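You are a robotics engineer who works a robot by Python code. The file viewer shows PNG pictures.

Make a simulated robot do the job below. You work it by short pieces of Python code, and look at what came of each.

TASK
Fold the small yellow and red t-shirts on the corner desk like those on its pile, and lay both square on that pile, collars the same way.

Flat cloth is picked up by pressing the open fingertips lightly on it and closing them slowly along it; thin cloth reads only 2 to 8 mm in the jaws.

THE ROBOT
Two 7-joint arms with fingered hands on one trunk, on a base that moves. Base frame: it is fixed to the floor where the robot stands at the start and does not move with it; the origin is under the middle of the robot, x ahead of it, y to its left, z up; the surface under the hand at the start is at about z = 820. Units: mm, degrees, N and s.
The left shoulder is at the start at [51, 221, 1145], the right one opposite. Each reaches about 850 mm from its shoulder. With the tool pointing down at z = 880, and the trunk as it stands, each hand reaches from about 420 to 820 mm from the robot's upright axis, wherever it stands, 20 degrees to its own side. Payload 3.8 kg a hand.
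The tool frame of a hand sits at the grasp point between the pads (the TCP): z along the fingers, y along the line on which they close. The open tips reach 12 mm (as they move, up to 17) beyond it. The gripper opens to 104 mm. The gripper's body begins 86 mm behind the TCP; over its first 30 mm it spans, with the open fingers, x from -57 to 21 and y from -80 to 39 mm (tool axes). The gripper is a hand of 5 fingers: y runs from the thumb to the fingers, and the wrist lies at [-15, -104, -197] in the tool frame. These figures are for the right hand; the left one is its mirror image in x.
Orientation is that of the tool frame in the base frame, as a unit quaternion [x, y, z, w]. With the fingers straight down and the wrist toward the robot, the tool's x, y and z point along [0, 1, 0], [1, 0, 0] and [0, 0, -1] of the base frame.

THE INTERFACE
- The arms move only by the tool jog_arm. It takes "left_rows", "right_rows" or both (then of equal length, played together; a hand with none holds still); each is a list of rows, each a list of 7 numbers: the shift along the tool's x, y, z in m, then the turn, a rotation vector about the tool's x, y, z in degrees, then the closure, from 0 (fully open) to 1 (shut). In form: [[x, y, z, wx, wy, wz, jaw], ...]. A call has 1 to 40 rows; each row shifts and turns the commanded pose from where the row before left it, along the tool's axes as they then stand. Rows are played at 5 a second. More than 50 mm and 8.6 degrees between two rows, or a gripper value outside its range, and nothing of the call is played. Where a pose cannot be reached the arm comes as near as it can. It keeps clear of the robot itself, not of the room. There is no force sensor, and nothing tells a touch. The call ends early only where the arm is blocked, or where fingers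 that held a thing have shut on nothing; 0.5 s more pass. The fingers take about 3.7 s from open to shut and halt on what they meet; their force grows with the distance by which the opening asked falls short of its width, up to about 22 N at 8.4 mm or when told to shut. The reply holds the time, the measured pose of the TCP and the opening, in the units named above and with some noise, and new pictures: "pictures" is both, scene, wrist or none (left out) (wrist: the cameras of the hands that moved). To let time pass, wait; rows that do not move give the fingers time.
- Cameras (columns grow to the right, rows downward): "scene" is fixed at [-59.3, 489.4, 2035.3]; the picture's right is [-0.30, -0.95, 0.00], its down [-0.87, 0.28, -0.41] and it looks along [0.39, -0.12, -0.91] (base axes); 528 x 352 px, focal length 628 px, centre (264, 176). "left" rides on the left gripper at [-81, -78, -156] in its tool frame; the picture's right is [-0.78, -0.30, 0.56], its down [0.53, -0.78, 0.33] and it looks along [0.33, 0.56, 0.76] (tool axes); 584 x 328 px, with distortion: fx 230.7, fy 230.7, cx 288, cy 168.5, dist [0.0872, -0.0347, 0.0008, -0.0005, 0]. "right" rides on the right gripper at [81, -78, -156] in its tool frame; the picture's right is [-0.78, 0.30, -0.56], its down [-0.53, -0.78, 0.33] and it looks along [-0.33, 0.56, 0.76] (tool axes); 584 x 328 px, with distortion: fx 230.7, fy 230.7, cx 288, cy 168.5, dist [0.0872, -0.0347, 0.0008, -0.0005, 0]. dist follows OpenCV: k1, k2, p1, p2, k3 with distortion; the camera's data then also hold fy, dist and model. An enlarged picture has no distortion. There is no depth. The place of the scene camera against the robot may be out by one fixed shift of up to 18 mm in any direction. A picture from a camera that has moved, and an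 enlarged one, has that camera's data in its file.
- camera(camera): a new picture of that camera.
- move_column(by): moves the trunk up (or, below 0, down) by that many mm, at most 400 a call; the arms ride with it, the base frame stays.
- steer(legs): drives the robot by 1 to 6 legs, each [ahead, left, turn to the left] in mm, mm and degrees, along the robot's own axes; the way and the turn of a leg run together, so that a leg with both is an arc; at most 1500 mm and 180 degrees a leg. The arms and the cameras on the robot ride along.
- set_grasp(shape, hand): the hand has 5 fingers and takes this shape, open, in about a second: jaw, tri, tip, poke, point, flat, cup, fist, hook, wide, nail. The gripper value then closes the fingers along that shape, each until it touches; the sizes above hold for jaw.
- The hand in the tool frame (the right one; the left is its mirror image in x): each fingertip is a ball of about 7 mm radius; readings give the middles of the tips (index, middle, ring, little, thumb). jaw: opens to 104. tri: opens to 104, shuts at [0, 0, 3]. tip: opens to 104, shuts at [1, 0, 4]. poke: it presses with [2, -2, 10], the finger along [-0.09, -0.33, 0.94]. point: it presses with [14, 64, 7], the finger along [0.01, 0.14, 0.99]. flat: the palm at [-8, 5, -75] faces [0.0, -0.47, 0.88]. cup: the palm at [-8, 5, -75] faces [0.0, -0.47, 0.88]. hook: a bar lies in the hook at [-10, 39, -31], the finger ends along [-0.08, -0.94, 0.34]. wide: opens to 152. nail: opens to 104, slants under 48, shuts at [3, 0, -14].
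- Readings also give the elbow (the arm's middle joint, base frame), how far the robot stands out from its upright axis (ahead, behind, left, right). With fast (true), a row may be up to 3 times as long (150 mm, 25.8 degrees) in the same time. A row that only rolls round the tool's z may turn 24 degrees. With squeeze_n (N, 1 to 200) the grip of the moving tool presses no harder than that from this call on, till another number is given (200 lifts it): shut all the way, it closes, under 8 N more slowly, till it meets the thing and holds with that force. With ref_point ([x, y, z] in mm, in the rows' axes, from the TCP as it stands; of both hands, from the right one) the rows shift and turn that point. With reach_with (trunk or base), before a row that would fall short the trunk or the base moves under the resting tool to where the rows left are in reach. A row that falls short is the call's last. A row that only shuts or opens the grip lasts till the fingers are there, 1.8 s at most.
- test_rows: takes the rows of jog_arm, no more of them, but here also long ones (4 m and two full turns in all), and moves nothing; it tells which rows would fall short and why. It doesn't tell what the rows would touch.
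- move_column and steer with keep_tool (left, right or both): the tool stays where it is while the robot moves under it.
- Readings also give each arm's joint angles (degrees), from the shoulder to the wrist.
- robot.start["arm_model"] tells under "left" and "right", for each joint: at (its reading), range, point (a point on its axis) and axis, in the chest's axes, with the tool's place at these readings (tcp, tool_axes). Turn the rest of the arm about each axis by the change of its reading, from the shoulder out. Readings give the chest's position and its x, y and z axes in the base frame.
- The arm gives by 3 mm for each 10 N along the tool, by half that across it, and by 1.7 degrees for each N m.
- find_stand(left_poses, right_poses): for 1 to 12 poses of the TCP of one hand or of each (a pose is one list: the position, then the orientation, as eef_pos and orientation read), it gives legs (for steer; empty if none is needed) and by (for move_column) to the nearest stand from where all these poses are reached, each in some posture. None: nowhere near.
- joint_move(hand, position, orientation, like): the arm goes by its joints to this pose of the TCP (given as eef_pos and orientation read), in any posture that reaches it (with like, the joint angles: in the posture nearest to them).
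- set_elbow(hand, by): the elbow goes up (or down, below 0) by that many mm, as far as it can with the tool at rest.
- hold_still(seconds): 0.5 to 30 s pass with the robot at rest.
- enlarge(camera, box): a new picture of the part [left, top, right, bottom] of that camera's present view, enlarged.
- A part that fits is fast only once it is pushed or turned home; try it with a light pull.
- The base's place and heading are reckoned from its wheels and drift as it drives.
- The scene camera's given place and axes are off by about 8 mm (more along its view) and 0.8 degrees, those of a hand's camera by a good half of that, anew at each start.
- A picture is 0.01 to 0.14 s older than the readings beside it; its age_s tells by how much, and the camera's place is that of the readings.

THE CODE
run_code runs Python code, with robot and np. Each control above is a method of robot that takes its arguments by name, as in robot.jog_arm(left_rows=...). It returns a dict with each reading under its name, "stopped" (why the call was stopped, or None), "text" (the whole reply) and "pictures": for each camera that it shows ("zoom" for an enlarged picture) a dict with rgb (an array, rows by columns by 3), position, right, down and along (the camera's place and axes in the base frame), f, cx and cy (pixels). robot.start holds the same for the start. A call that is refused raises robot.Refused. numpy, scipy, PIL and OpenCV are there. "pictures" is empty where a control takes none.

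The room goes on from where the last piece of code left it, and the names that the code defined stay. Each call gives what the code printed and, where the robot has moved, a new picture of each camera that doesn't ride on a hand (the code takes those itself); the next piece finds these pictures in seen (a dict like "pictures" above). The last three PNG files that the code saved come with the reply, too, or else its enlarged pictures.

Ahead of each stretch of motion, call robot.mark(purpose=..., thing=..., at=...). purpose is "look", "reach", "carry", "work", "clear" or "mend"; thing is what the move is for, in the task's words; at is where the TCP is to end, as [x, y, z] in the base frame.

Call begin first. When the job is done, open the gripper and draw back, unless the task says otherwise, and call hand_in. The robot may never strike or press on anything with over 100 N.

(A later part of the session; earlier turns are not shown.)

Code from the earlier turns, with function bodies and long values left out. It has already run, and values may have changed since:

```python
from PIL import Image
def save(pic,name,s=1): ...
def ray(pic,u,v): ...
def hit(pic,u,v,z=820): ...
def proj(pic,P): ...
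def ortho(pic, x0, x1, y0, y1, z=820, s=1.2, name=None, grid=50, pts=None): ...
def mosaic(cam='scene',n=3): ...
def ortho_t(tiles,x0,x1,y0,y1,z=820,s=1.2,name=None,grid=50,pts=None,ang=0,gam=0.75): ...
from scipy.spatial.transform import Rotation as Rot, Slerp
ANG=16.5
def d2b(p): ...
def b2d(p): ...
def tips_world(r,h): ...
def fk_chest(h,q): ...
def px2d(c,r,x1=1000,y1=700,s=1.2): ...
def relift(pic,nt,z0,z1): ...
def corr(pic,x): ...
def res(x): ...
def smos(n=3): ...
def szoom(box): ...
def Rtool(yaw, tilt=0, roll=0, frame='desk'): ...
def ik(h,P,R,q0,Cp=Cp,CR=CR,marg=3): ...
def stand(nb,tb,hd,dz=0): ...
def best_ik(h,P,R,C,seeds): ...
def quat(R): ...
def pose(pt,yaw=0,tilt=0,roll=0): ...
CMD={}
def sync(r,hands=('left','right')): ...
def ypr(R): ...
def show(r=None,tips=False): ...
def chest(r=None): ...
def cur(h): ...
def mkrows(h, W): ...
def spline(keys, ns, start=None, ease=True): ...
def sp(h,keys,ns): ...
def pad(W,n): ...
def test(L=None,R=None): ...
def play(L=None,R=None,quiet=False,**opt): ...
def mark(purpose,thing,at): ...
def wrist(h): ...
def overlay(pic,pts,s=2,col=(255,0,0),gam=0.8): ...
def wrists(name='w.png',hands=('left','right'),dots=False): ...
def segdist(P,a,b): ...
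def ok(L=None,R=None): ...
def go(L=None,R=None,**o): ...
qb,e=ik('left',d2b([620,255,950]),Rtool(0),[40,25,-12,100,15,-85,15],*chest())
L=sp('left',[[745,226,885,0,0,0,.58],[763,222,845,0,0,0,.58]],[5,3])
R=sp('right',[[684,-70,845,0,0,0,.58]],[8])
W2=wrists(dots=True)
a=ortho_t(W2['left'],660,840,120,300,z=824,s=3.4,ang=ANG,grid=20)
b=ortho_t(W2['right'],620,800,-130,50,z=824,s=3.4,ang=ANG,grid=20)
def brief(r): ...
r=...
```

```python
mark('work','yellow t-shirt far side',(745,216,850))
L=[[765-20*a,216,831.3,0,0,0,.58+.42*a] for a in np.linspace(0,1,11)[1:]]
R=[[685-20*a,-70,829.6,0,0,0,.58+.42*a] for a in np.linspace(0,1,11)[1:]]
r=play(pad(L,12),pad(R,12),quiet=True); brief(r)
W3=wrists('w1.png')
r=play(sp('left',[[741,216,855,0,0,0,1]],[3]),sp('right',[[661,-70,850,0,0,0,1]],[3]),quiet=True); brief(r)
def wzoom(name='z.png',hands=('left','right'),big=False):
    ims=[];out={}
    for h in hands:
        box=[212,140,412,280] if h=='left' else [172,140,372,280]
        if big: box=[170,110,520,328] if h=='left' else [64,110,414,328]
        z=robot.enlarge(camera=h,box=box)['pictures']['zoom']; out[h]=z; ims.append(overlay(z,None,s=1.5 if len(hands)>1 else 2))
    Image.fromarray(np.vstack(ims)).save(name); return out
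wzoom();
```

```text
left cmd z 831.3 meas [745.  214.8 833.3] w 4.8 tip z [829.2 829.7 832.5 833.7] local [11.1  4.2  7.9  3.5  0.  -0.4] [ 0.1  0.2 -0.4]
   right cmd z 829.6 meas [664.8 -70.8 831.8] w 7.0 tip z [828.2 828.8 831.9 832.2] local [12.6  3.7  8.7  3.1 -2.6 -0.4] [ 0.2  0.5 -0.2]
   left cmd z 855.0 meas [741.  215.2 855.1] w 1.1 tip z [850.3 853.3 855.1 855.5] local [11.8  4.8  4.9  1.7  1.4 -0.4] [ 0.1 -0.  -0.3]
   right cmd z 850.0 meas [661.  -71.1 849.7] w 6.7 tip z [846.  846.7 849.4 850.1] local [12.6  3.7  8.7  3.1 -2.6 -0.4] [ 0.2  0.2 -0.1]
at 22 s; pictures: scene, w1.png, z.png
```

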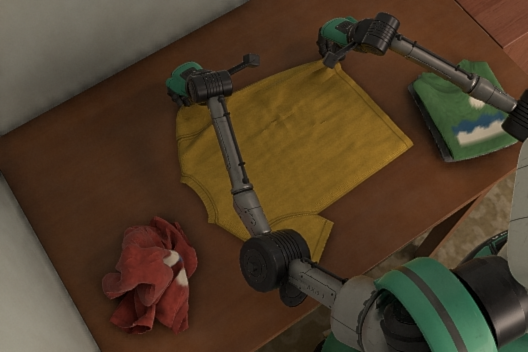

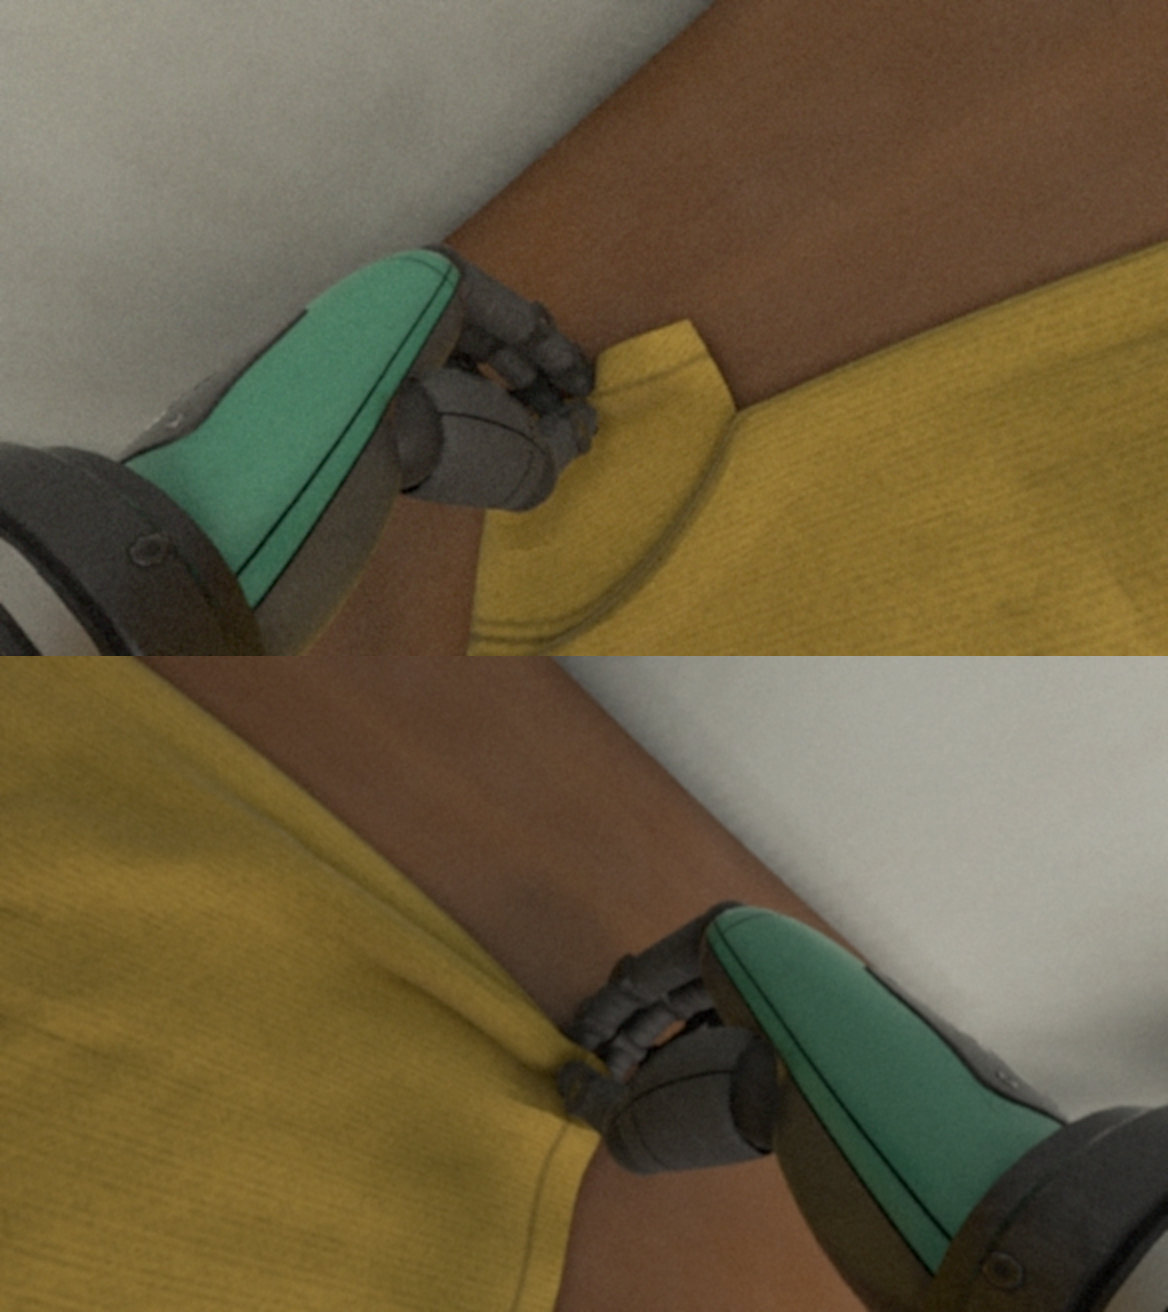

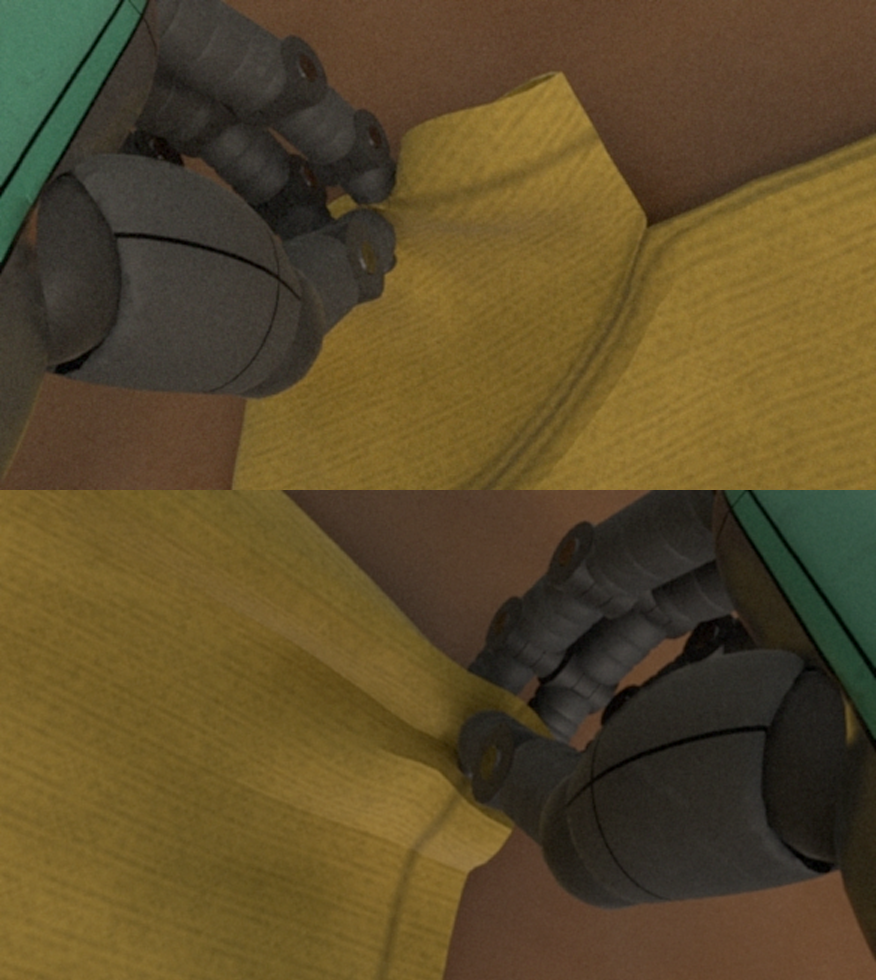

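```python
def top(name='o.png',n0=220,n1=920,t0=-420,t1=650,z=824,s=1.25,n=3,**k):
    global TT
    TT=smos(n); return ortho_t(TT,n0,n1,t0,t1,z=z,s=s,name=name,ang=ANG,**k)
top(n0=250,n1=880,t0=-200,t1=450,s=1.8);
Wl=wrist('left'); ortho_t(Wl,500,860,-50,340,z=824,s=2.4,ang=ANG,grid=20,name='ol.png');
```

```text
at 28 s; pictures: o.png, ol.png
```

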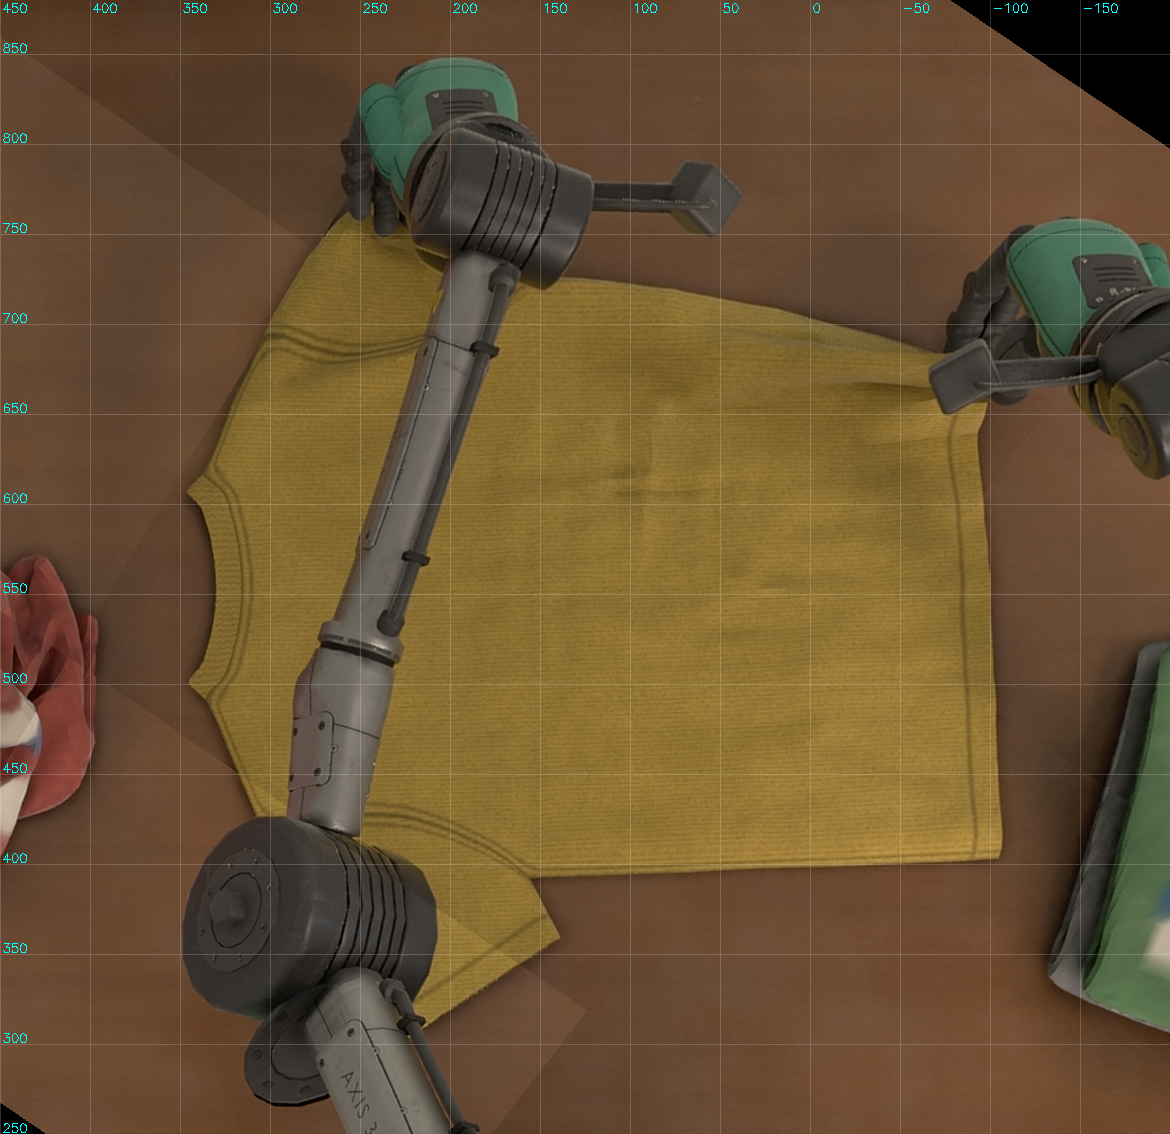

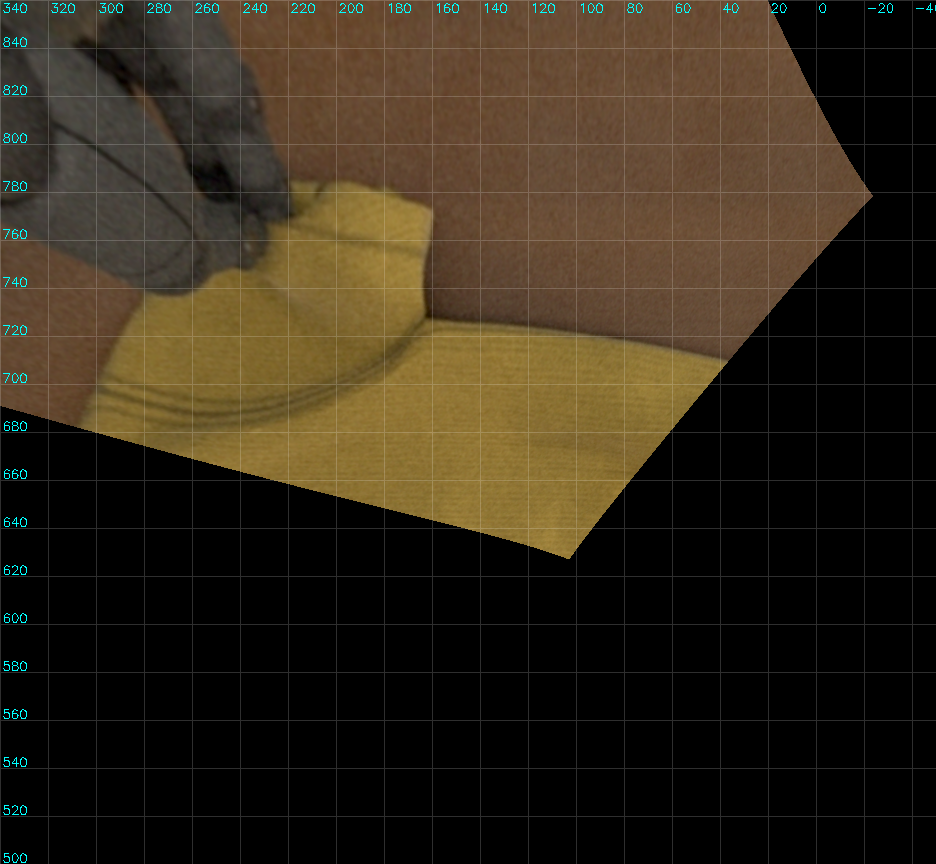

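```python
mark('work','yellow t-shirt far side',(525,209,856))
L=sp('left',[[718,216,922,0,5,0,1],[650,214,957,0,14,0,1],[570,211,925,0,24,0,1],[525,209,856,0,30,0,1]],[4,4,4,5])
R=sp('right',[[663,-70,872,0,5,0,1],[653,-70,885,0,14,0,1],[634,-71,873,0,24,0,1],[620,-72,851,0,30,0,1]],[4,4,4,5])
r=go(L,R)
top(n0=250,n1=880,t0=-200,t1=450,s=1.8);
wzoom(big=True);
```

```text
t 31.7 stopped: None
left [525.  208.  856.2] ypr [ 0.2 30.2 -0.4] w 0.0 cmd-meas [ 0.   1.  -0.2] q [-8, 40, -8, 133, -12, -54, 51] elb [ 76. 420. 919.]
right [619.3 -72.4 850.6] ypr [ 0.1 30.3 -0.1] w 5.6 cmd-meas [0.7 0.4 0.4] q [42, 19, -51, 96, -13, -56, 55] elb [ 183. -300.  919.]
at 32 s; pictures: scene, o.png, z.png
```

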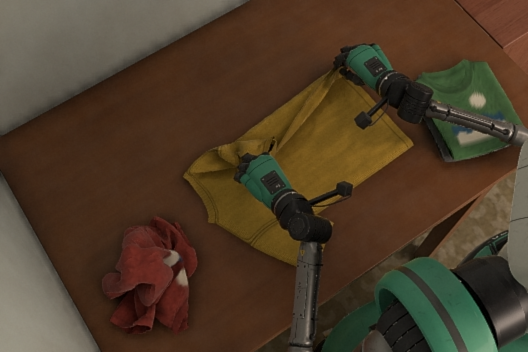

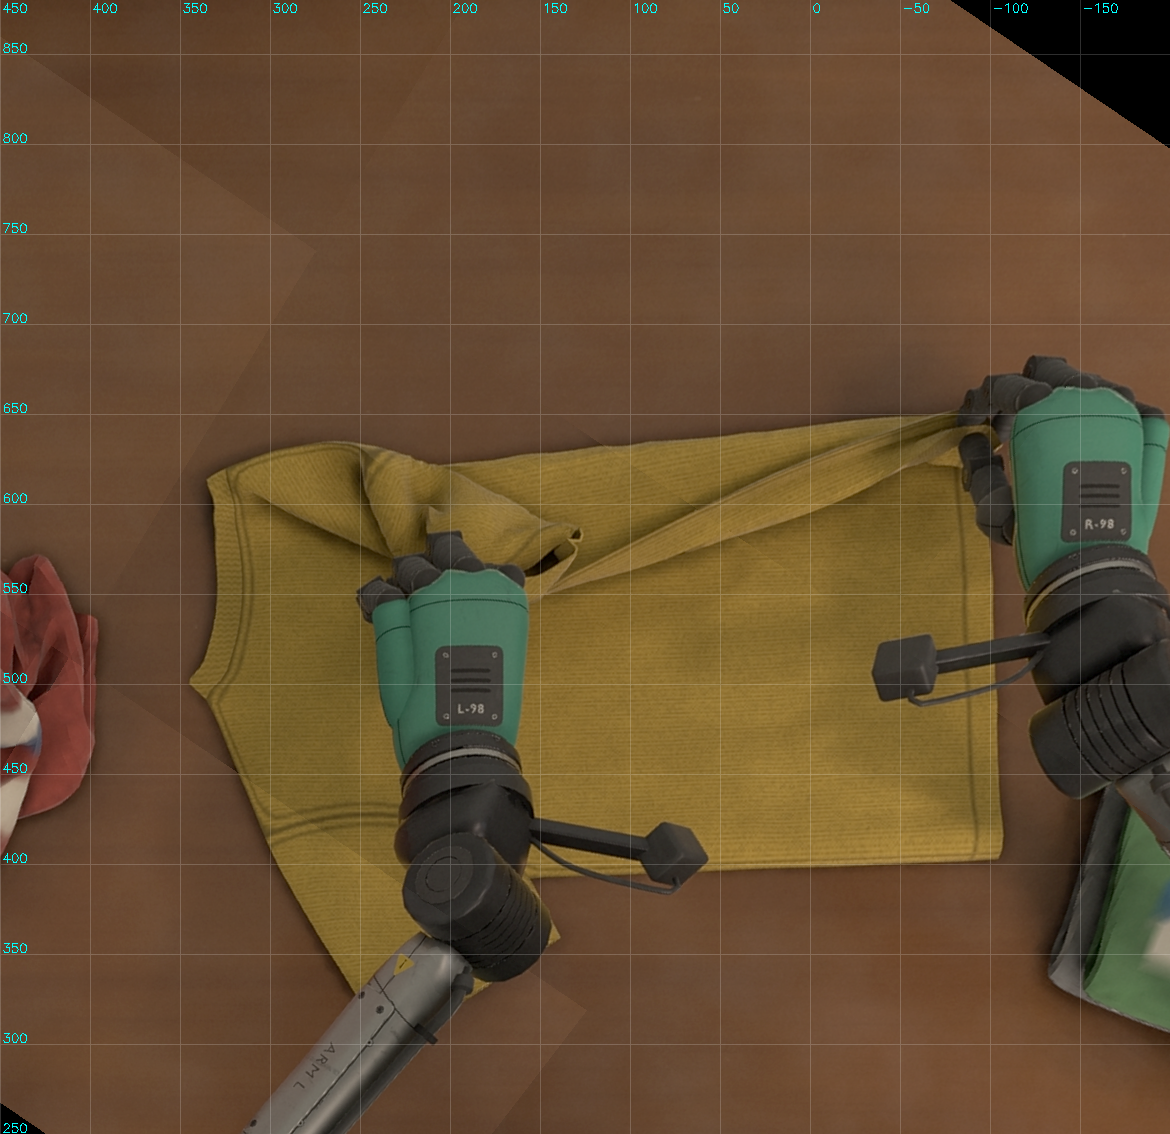

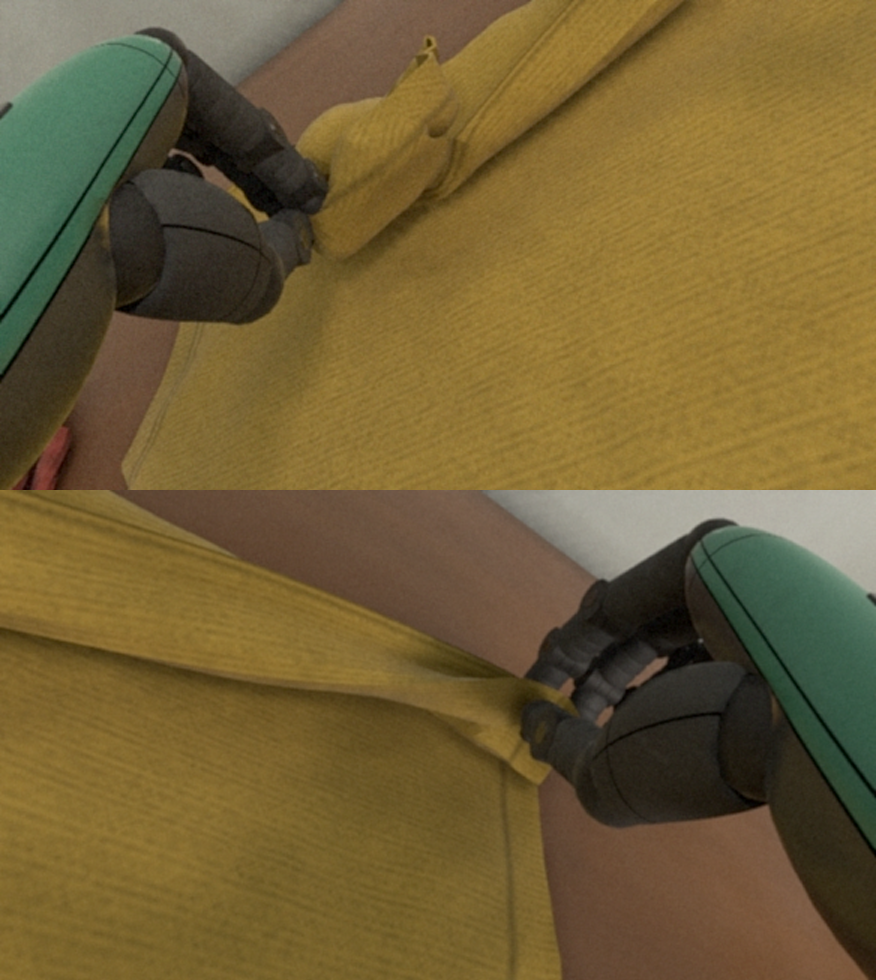

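```python
mark('mend','yellow t-shirt far side',(770,216,850))
L=sp('left',[[575,211,898,0,22,0,1],[640,214,915,0,12,0,1],[705,216,878,0,3,0,1],[746,216,840,0,0,0,1],[748,216,832.5,0,0,0,1]],[3,3,3,3,2])
R=sp('right',[[632,-71,860,0,22,0,1],[648,-70,862,0,12,0,1],[665,-70,850,0,3,0,1],[676,-70,838,0,0,0,1],[678,-70,831,0,0,0,1]],[3,3,3,3,2])
L=list(L)+[[748+26*a,216,832.5,0,0,0,1-.42*a] for a in np.linspace(0,1,9)[1:]]+[[774,216,832.5,0,0,0,.58],[776,214,845,0,0,0,.58],[776,212,856,0,0,0,.62]]
R=list(R)+[[678+26*a,-70,831,0,0,0,1-.42*a] for a in np.linspace(0,1,9)[1:]]+[[704,-70,831,0,0,0,.58],[706,-70,845,0,0,0,.58],[708,-70,856,0,0,0,.62]]
r=go(L,R)
top(n0=250,n1=880,t0=-200,t1=450,s=1.8);
wzoom(big=True);
```

```text
t 37.3 stopped: None
left [776.2 211.5 856.6] ypr [ 0.   0.2 -0.1] w 38.4 cmd-meas [-0.2  0.5 -0.6] q [67, 19, -26, 47, 24, -64, 14] elb [ 348.  283. 1021.]
right [707.7 -70.8 855.8] ypr [-0.2  0.1 -0.3] w 38.9 cmd-meas [0.3 0.8 0.2] q [74, -2, -51, 44, 26, -63, 30] elb [ 299. -210. 1041.]
at 37 s; pictures: scene, o.png, z.png
```

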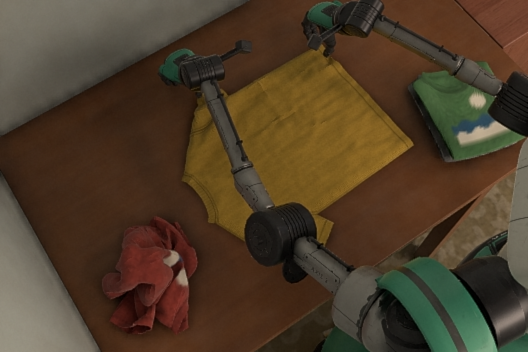

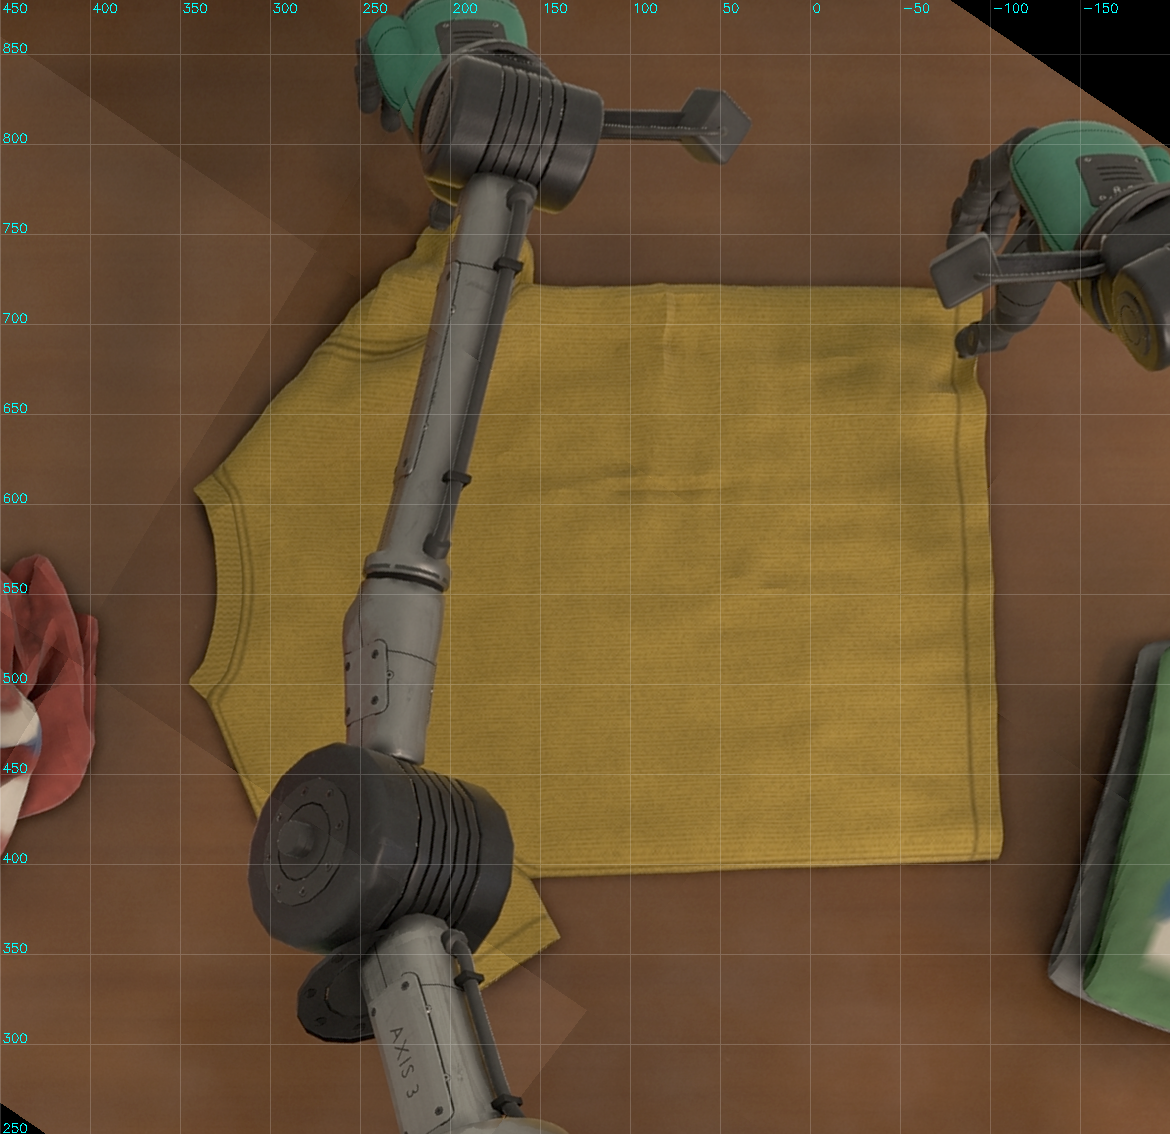

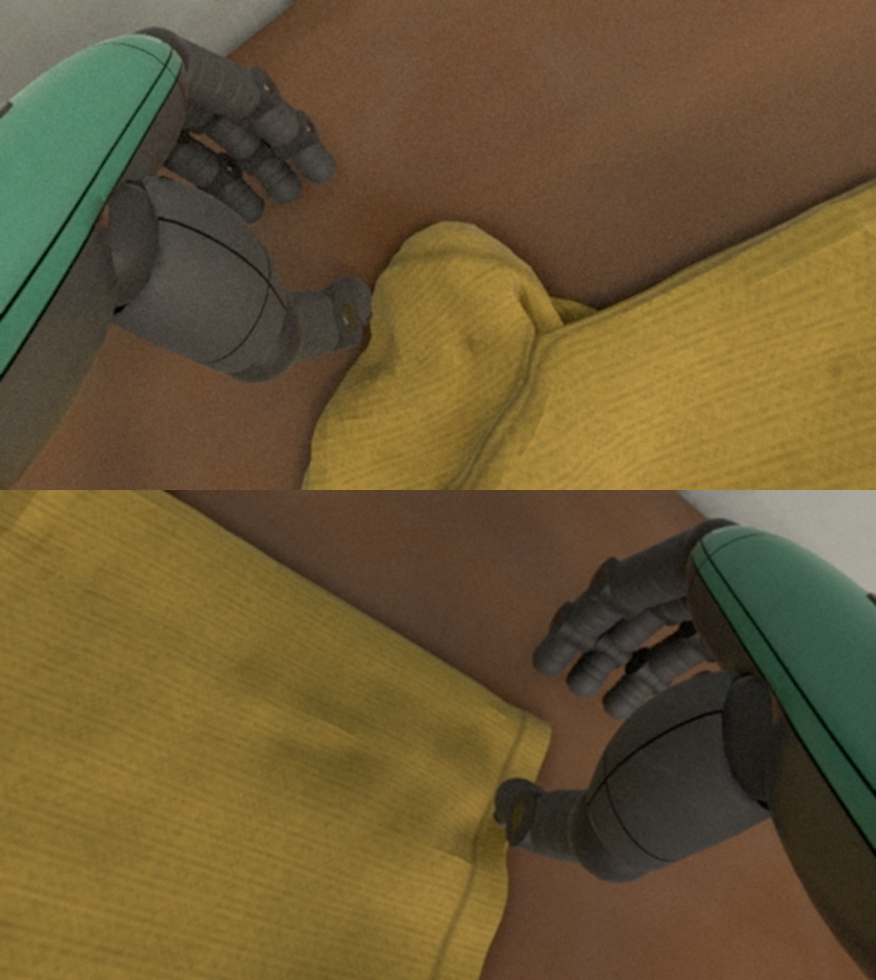

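```python
show()
z=robot.enlarge(camera='left',box=[280,190,450,328])['pictures']['zoom']; Image.fromarray(overlay(z,None,s=2)).save('a.png')
TL=mosaic('left',3)
ortho_t(TL,600,840,60,340,z=826,s=3.8,ang=ANG,grid=20,name='b.png');
z=szoom([165,75,255,150]); Image.fromarray(overlay(z,None,s=2,gam=.7)).save('c.png')
```

```text
t 37.3 stopped: None
left [776.2 211.5 856.6] ypr [ 0.   0.2 -0.1] w 38.4 cmd-meas [-0.2  0.5 -0.6] q [67, 19, -26, 47, 24, -64, 14] elb [ 348.  283. 1021.]
right [707.7 -70.8 855.8] ypr [-0.2  0.1 -0.3] w 38.9 cmd-meas [0.3 0.8 0.2] q [74, -2, -51, 44, 26, -63, 30] elb [ 299. -210. 1041.]
at 37 s; pictures: a.png, b.png, c.png
```

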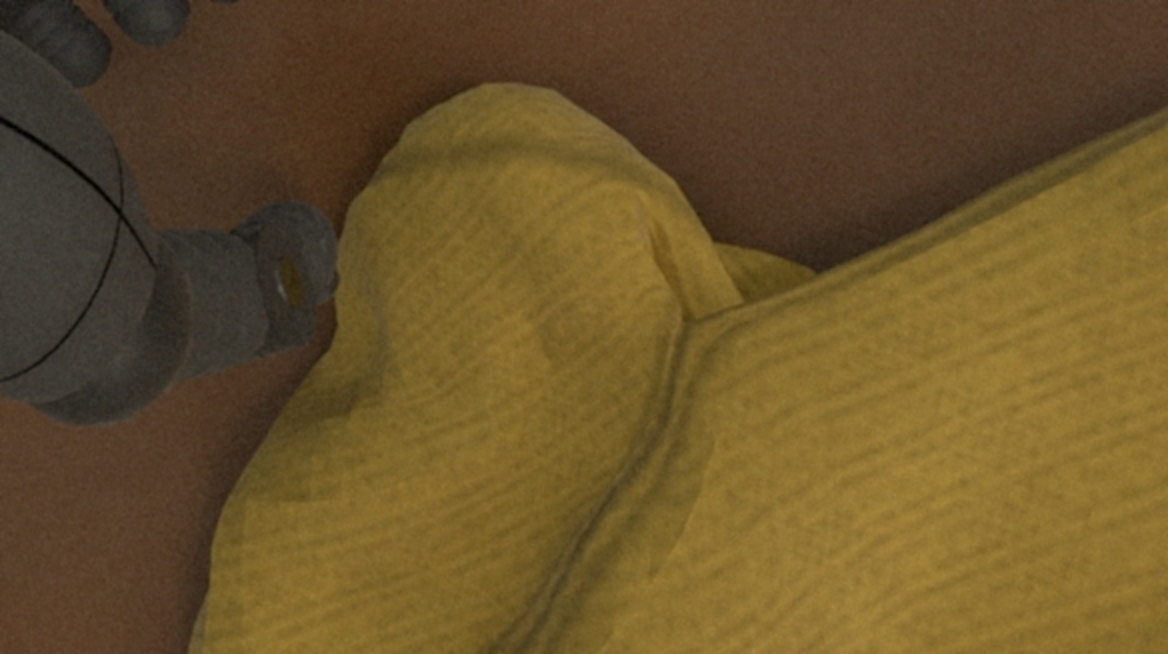

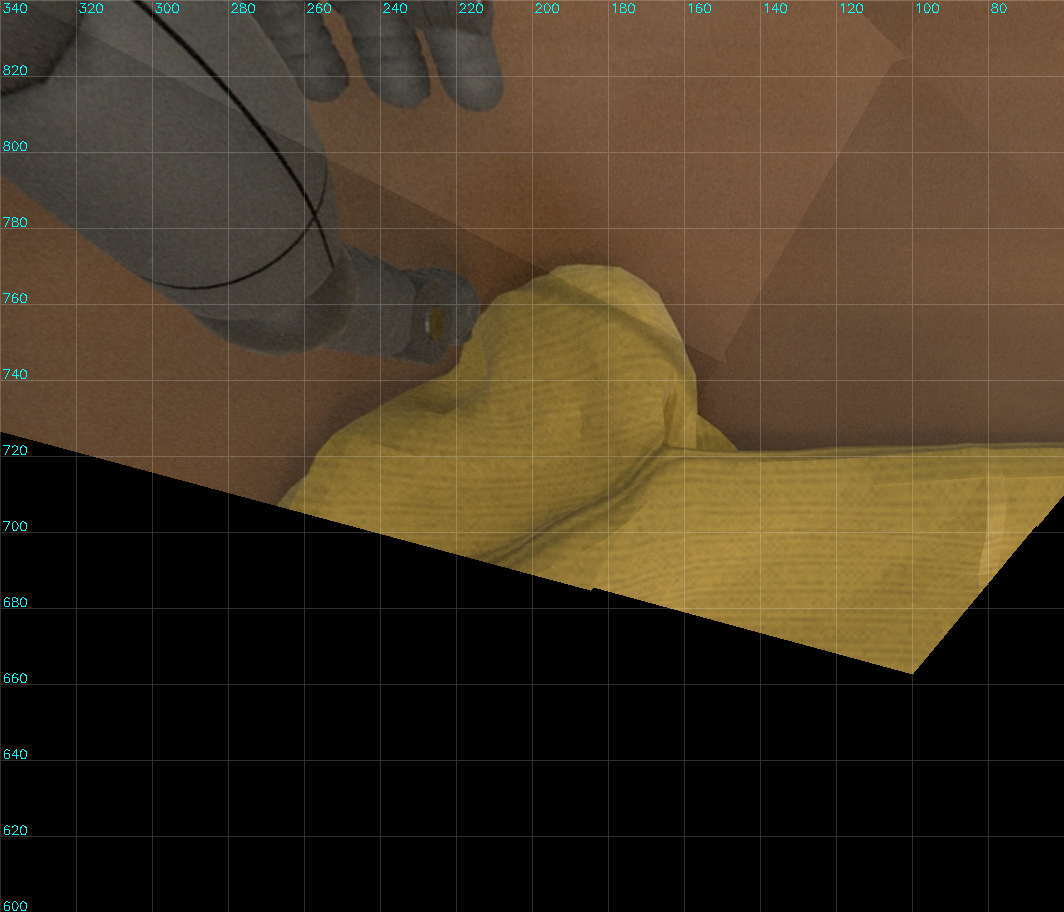

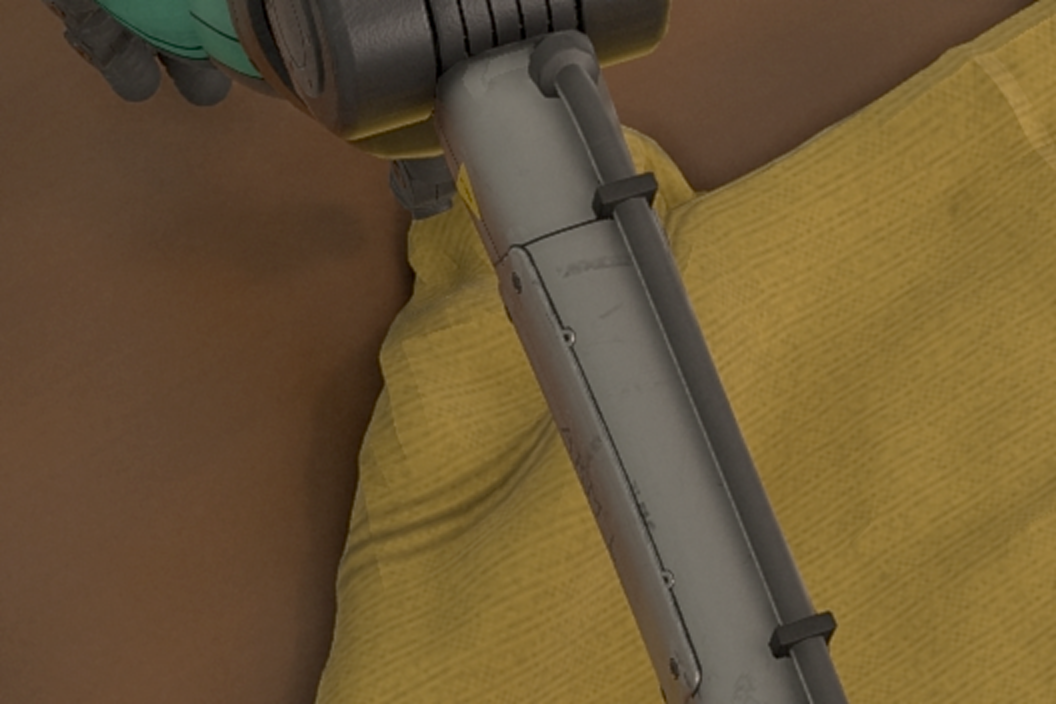

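```python
Wr=wrist('right'); ortho_t(Wr,600,800,-140,80,z=823,s=3.4,ang=ANG,grid=20,name='o.png')
def ymask(rgb):
    r_,g,b=[np.array(rgb)[...,i].astype(float) for i in range(3)]
    return (g>0.68*r_)&(b<0.55*g)&(r_>50)
im=ortho_t(Wr,600,800,-140,80,z=823,s=2,ang=ANG,grid=0,gam=1); m=ymask(im)
for t_ in(-40,-55,-65): 
    c=int((80-t_)*2); print(t_,800-np.argmax(m[:,c])/2)
```

```text
-40 726.0
-55 726.5
-65 725.0
at 37 s; pictures: o.png
```

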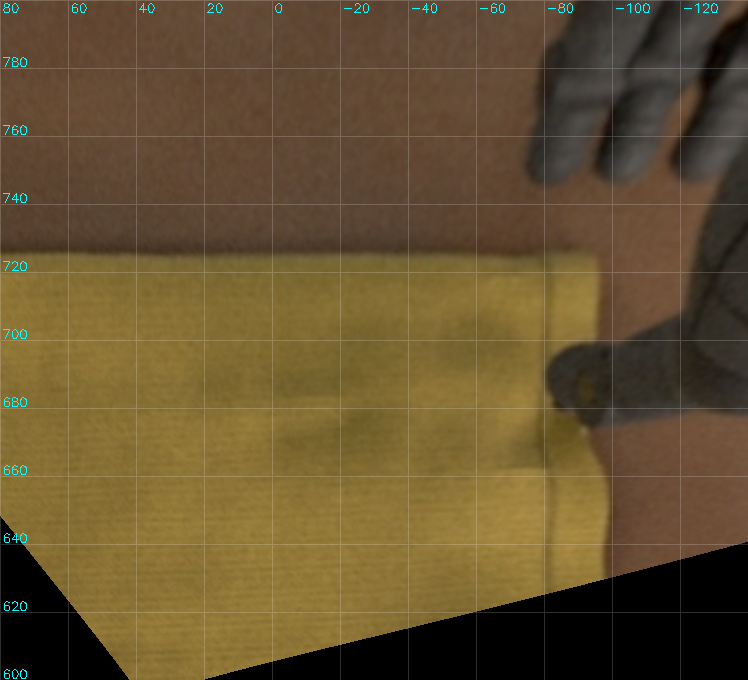

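```python
def pinch_rows(p,yaw,zp,j0=.73,still='thumb',n=7,tilt=0,hold=2):
    # close from j0 while one side stays put on the cloth
    u=np.array([np.cos(np.radians(yaw)),np.sin(np.radians(yaw))]); half=(104*(1-j0))/2+2
    sgn={'thumb':-1,'fingers':1,'none':0}[still]
    W=[[*(np.array(p[:2])+sgn*half*a*u),zp,yaw,tilt,0,j0+(1-j0)*a] for a in np.linspace(0,1,n+1)[1:]]
    return W+[W[-1]]*hold
mark('reach','yellow t-shirt far sleeve and hem corner',(756,182,832))
L=list(sp('left',[[758,184,850,-15,0,0,.70],[756,182,832,-15,0,0,.70]],[3,3]))
R=list(sp('right',[[712,-74,846,0,0,0,.73],[712,-74,829.5,0,0,0,.73]],[3,3]))
r=go(L,R,quiet=True); brief(r); wzoom('z0.png')
mark('work','yellow t-shirt far side',(738,187,852))
L=pinch_rows((756,182),-15,831.5,.70); R=pinch_rows((712,-74),0,829.5,.73)
L+=list(spline([[736,187,852,-13,0,0,1]],[3],L[-1])); R+=list(spline([[692,-74,846,0,0,0,1]],[3],R[-1]))
r=go(L,R,quiet=True); brief(r); wzoom();
```

```text
left cmd z 832.0 meas [755.6 180.9 833.5] w 30.8 tip z [829.4 830.1 833.4 830.2] local [ 23.    4.2  21.8   3.4 -22.9   3.2] [-14.7   0.2  -0.3]
   right cmd z 829.5 meas [711.9 -74.6 831.6] w 28.0 tip z [827.4 828.2 831.7 829.7] local [ 21.1   4.2  20.8   3.5 -20.2   1.8] [-0.1  0.2 -0.4]
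   left cmd z 852.0 meas [736.6 185.5 852.9] w 2.0 tip z [848.5 851.  852.7 851.5] local [ 8.7  4.4  5.3  1.8 -3.9  1.4] [-12.9   0.1  -0.4]
   right cmd z 846.0 meas [691.5 -74.3 845.6] w 6.2 tip z [840.7 843.  846.1 846.6] local [10.5  4.9  7.3  2.7 -0.8 -1. ] [-0.1  0.  -0.4]
at 42 s; pictures: scene, z0.png, z.png
```

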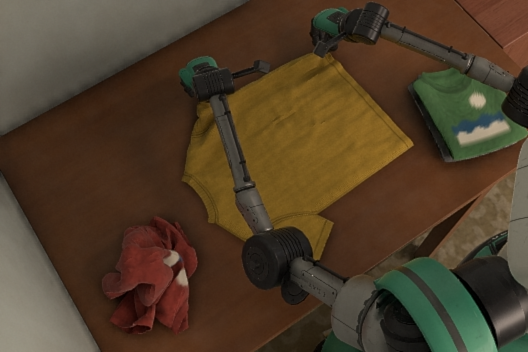

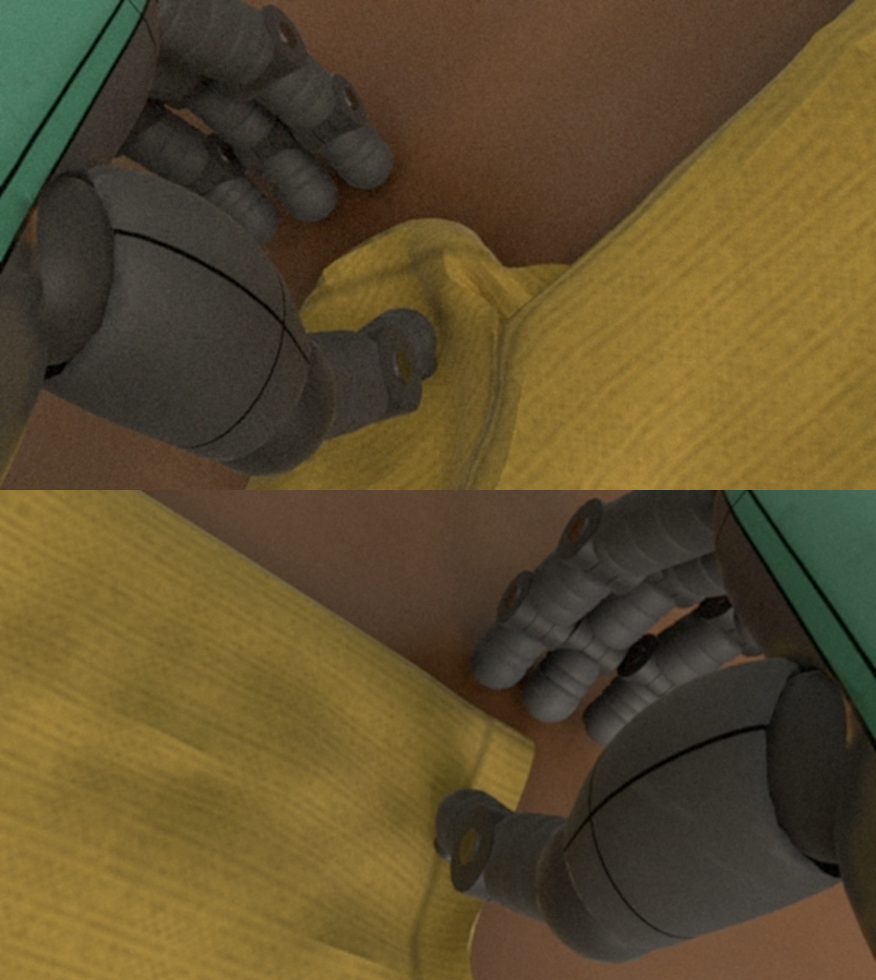

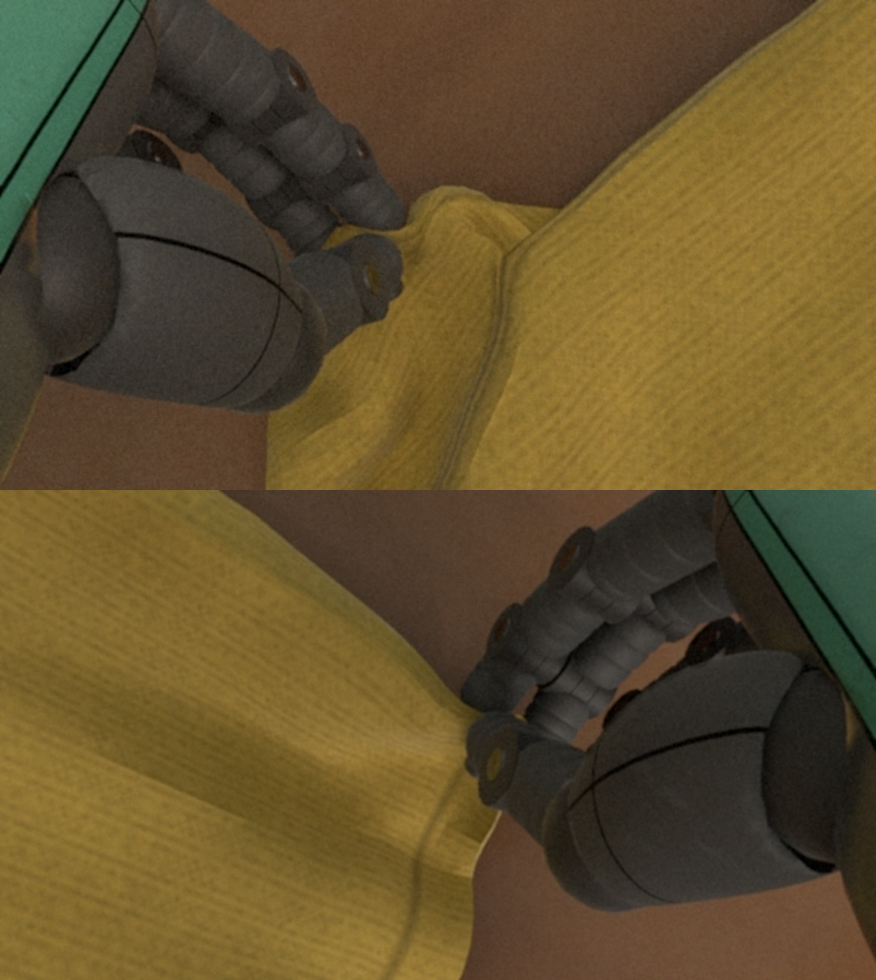

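```python
mark('work','yellow t-shirt far side',(583,184,850))
L=sp('left',[[705,187,885,-10,5,0,1],[655,186,908,-3,14,0,1],[612,185,885,4,24,0,1],[583,184,850,8,30,0,1]],[3,3,3,4])
R=sp('right',[[679,-74,855,0,5,0,1],[663,-74,860,0,14,0,1],[648,-75,854,0,24,0,1],[637,-75,845,0,30,0,1]],[3,3,3,4])
r=go(L,R)
top(n0=350,n1=780,t0=-160,t1=400,s=2.2);
wzoom(big=True);
```

```text
t 44.9 stopped: None
left [582.9 183.2 850.6] ypr [ 8.4 30.2 -0.6] w 1.7 cmd-meas [ 0.1  0.8 -0.6] q [10, 32, -20, 121, -20, -63, 55] elb [143. 372. 893.]
right [636.9 -75.  845.1] ypr [ 0.2 30.1 -0.3] w 6.2 cmd-meas [ 0.1 -0.  -0.1] q [55, 24, -66, 92, -8, -55, 68] elb [ 218. -326.  963.]
at 45 s; pictures: scene, o.png, z.png
```

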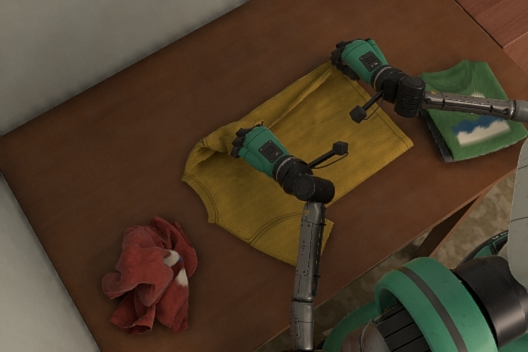

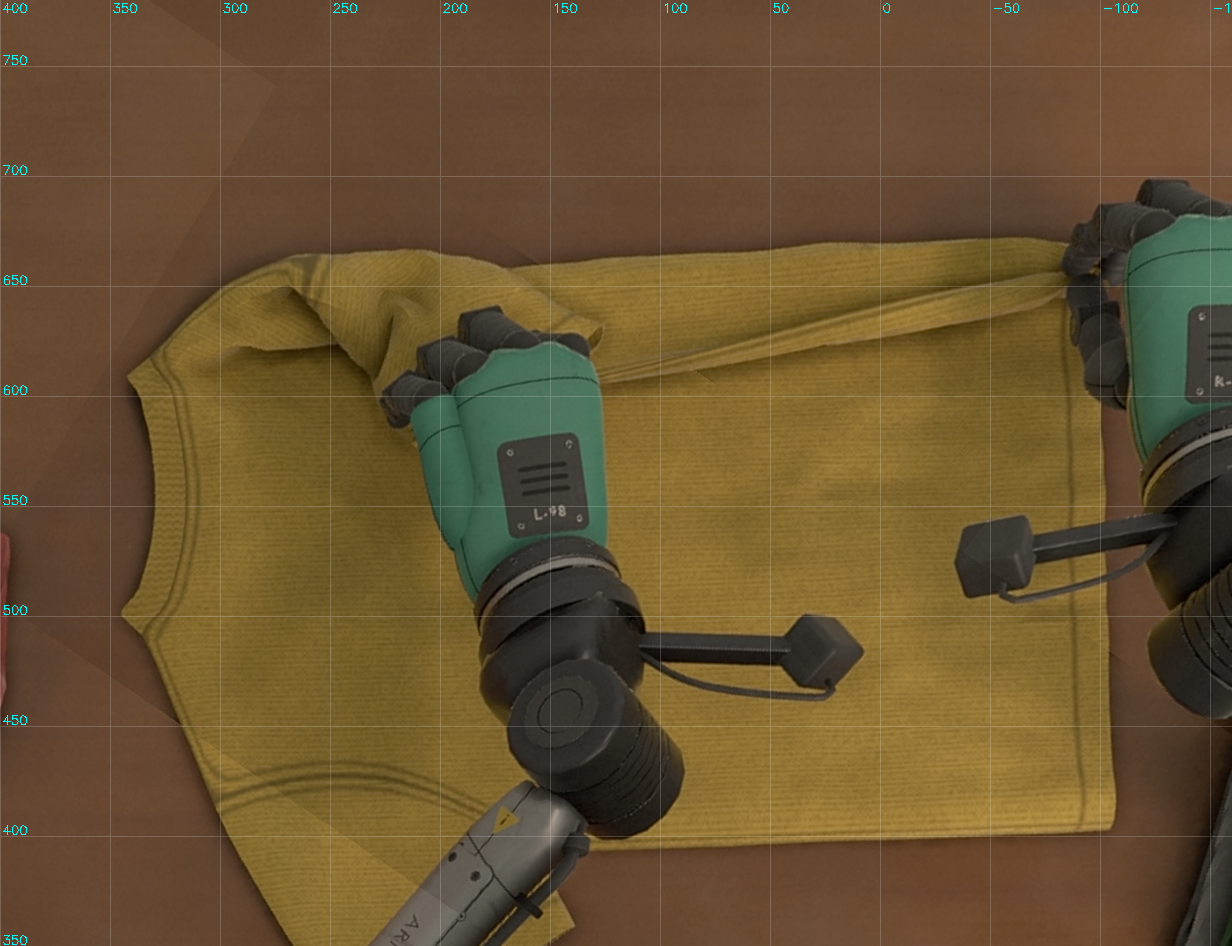

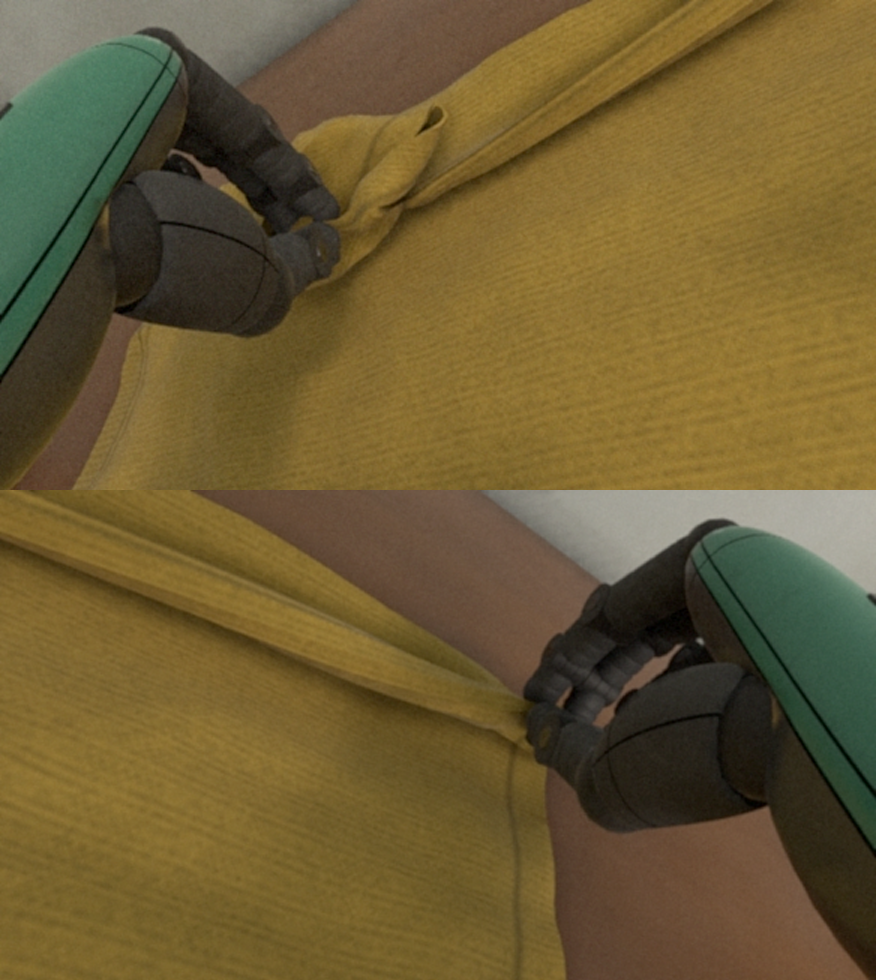

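```python
mark('work','yellow t-shirt far side',(561,185,848))
L=list(sp('left',[[561,185,848,8,30,0,1]],[3])); R=list(sp('right',[[613,-76,845,0,30,0,1]],[3]))
go(L,R,quiet=True)
mark('clear','yellow t-shirt far side',(520,200,930))
L=sp('left',[[555,185,851,8,30,0,.8],[535,185,866,6,28,0,.72],[490,210,950,-10,10,0,.72]],[4,3,5])
R=sp('right',[[607,-76,848,0,30,0,.8],[587,-78,862,0,28,0,.73],[520,-85,930,0,10,0,.73]],[4,3,5])
r=go(L,R)
top(n0=350,n1=780,t0=-160,t1=400,s=2.2);
wzoom(big=True);
```

```text
t 49.7 stopped: None
left [490.4 209.6 950.6] ypr [-10.2  10.1  -0.1] w 25.8 cmd-meas [-0.4  0.4 -0.6] q [11, 52, 2, 139, 37, -83, 34] elb [157. 455. 967.]
right [519.7 -85.1 929.5] ypr [-0.2 10.4 -0.1] w 25.5 cmd-meas [0.3 0.1 0.5] q [60, 32, -58, 117, 23, -87, 57] elb [ 219. -365.  997.]
at 50 s; pictures: scene, o.png, z.png
```

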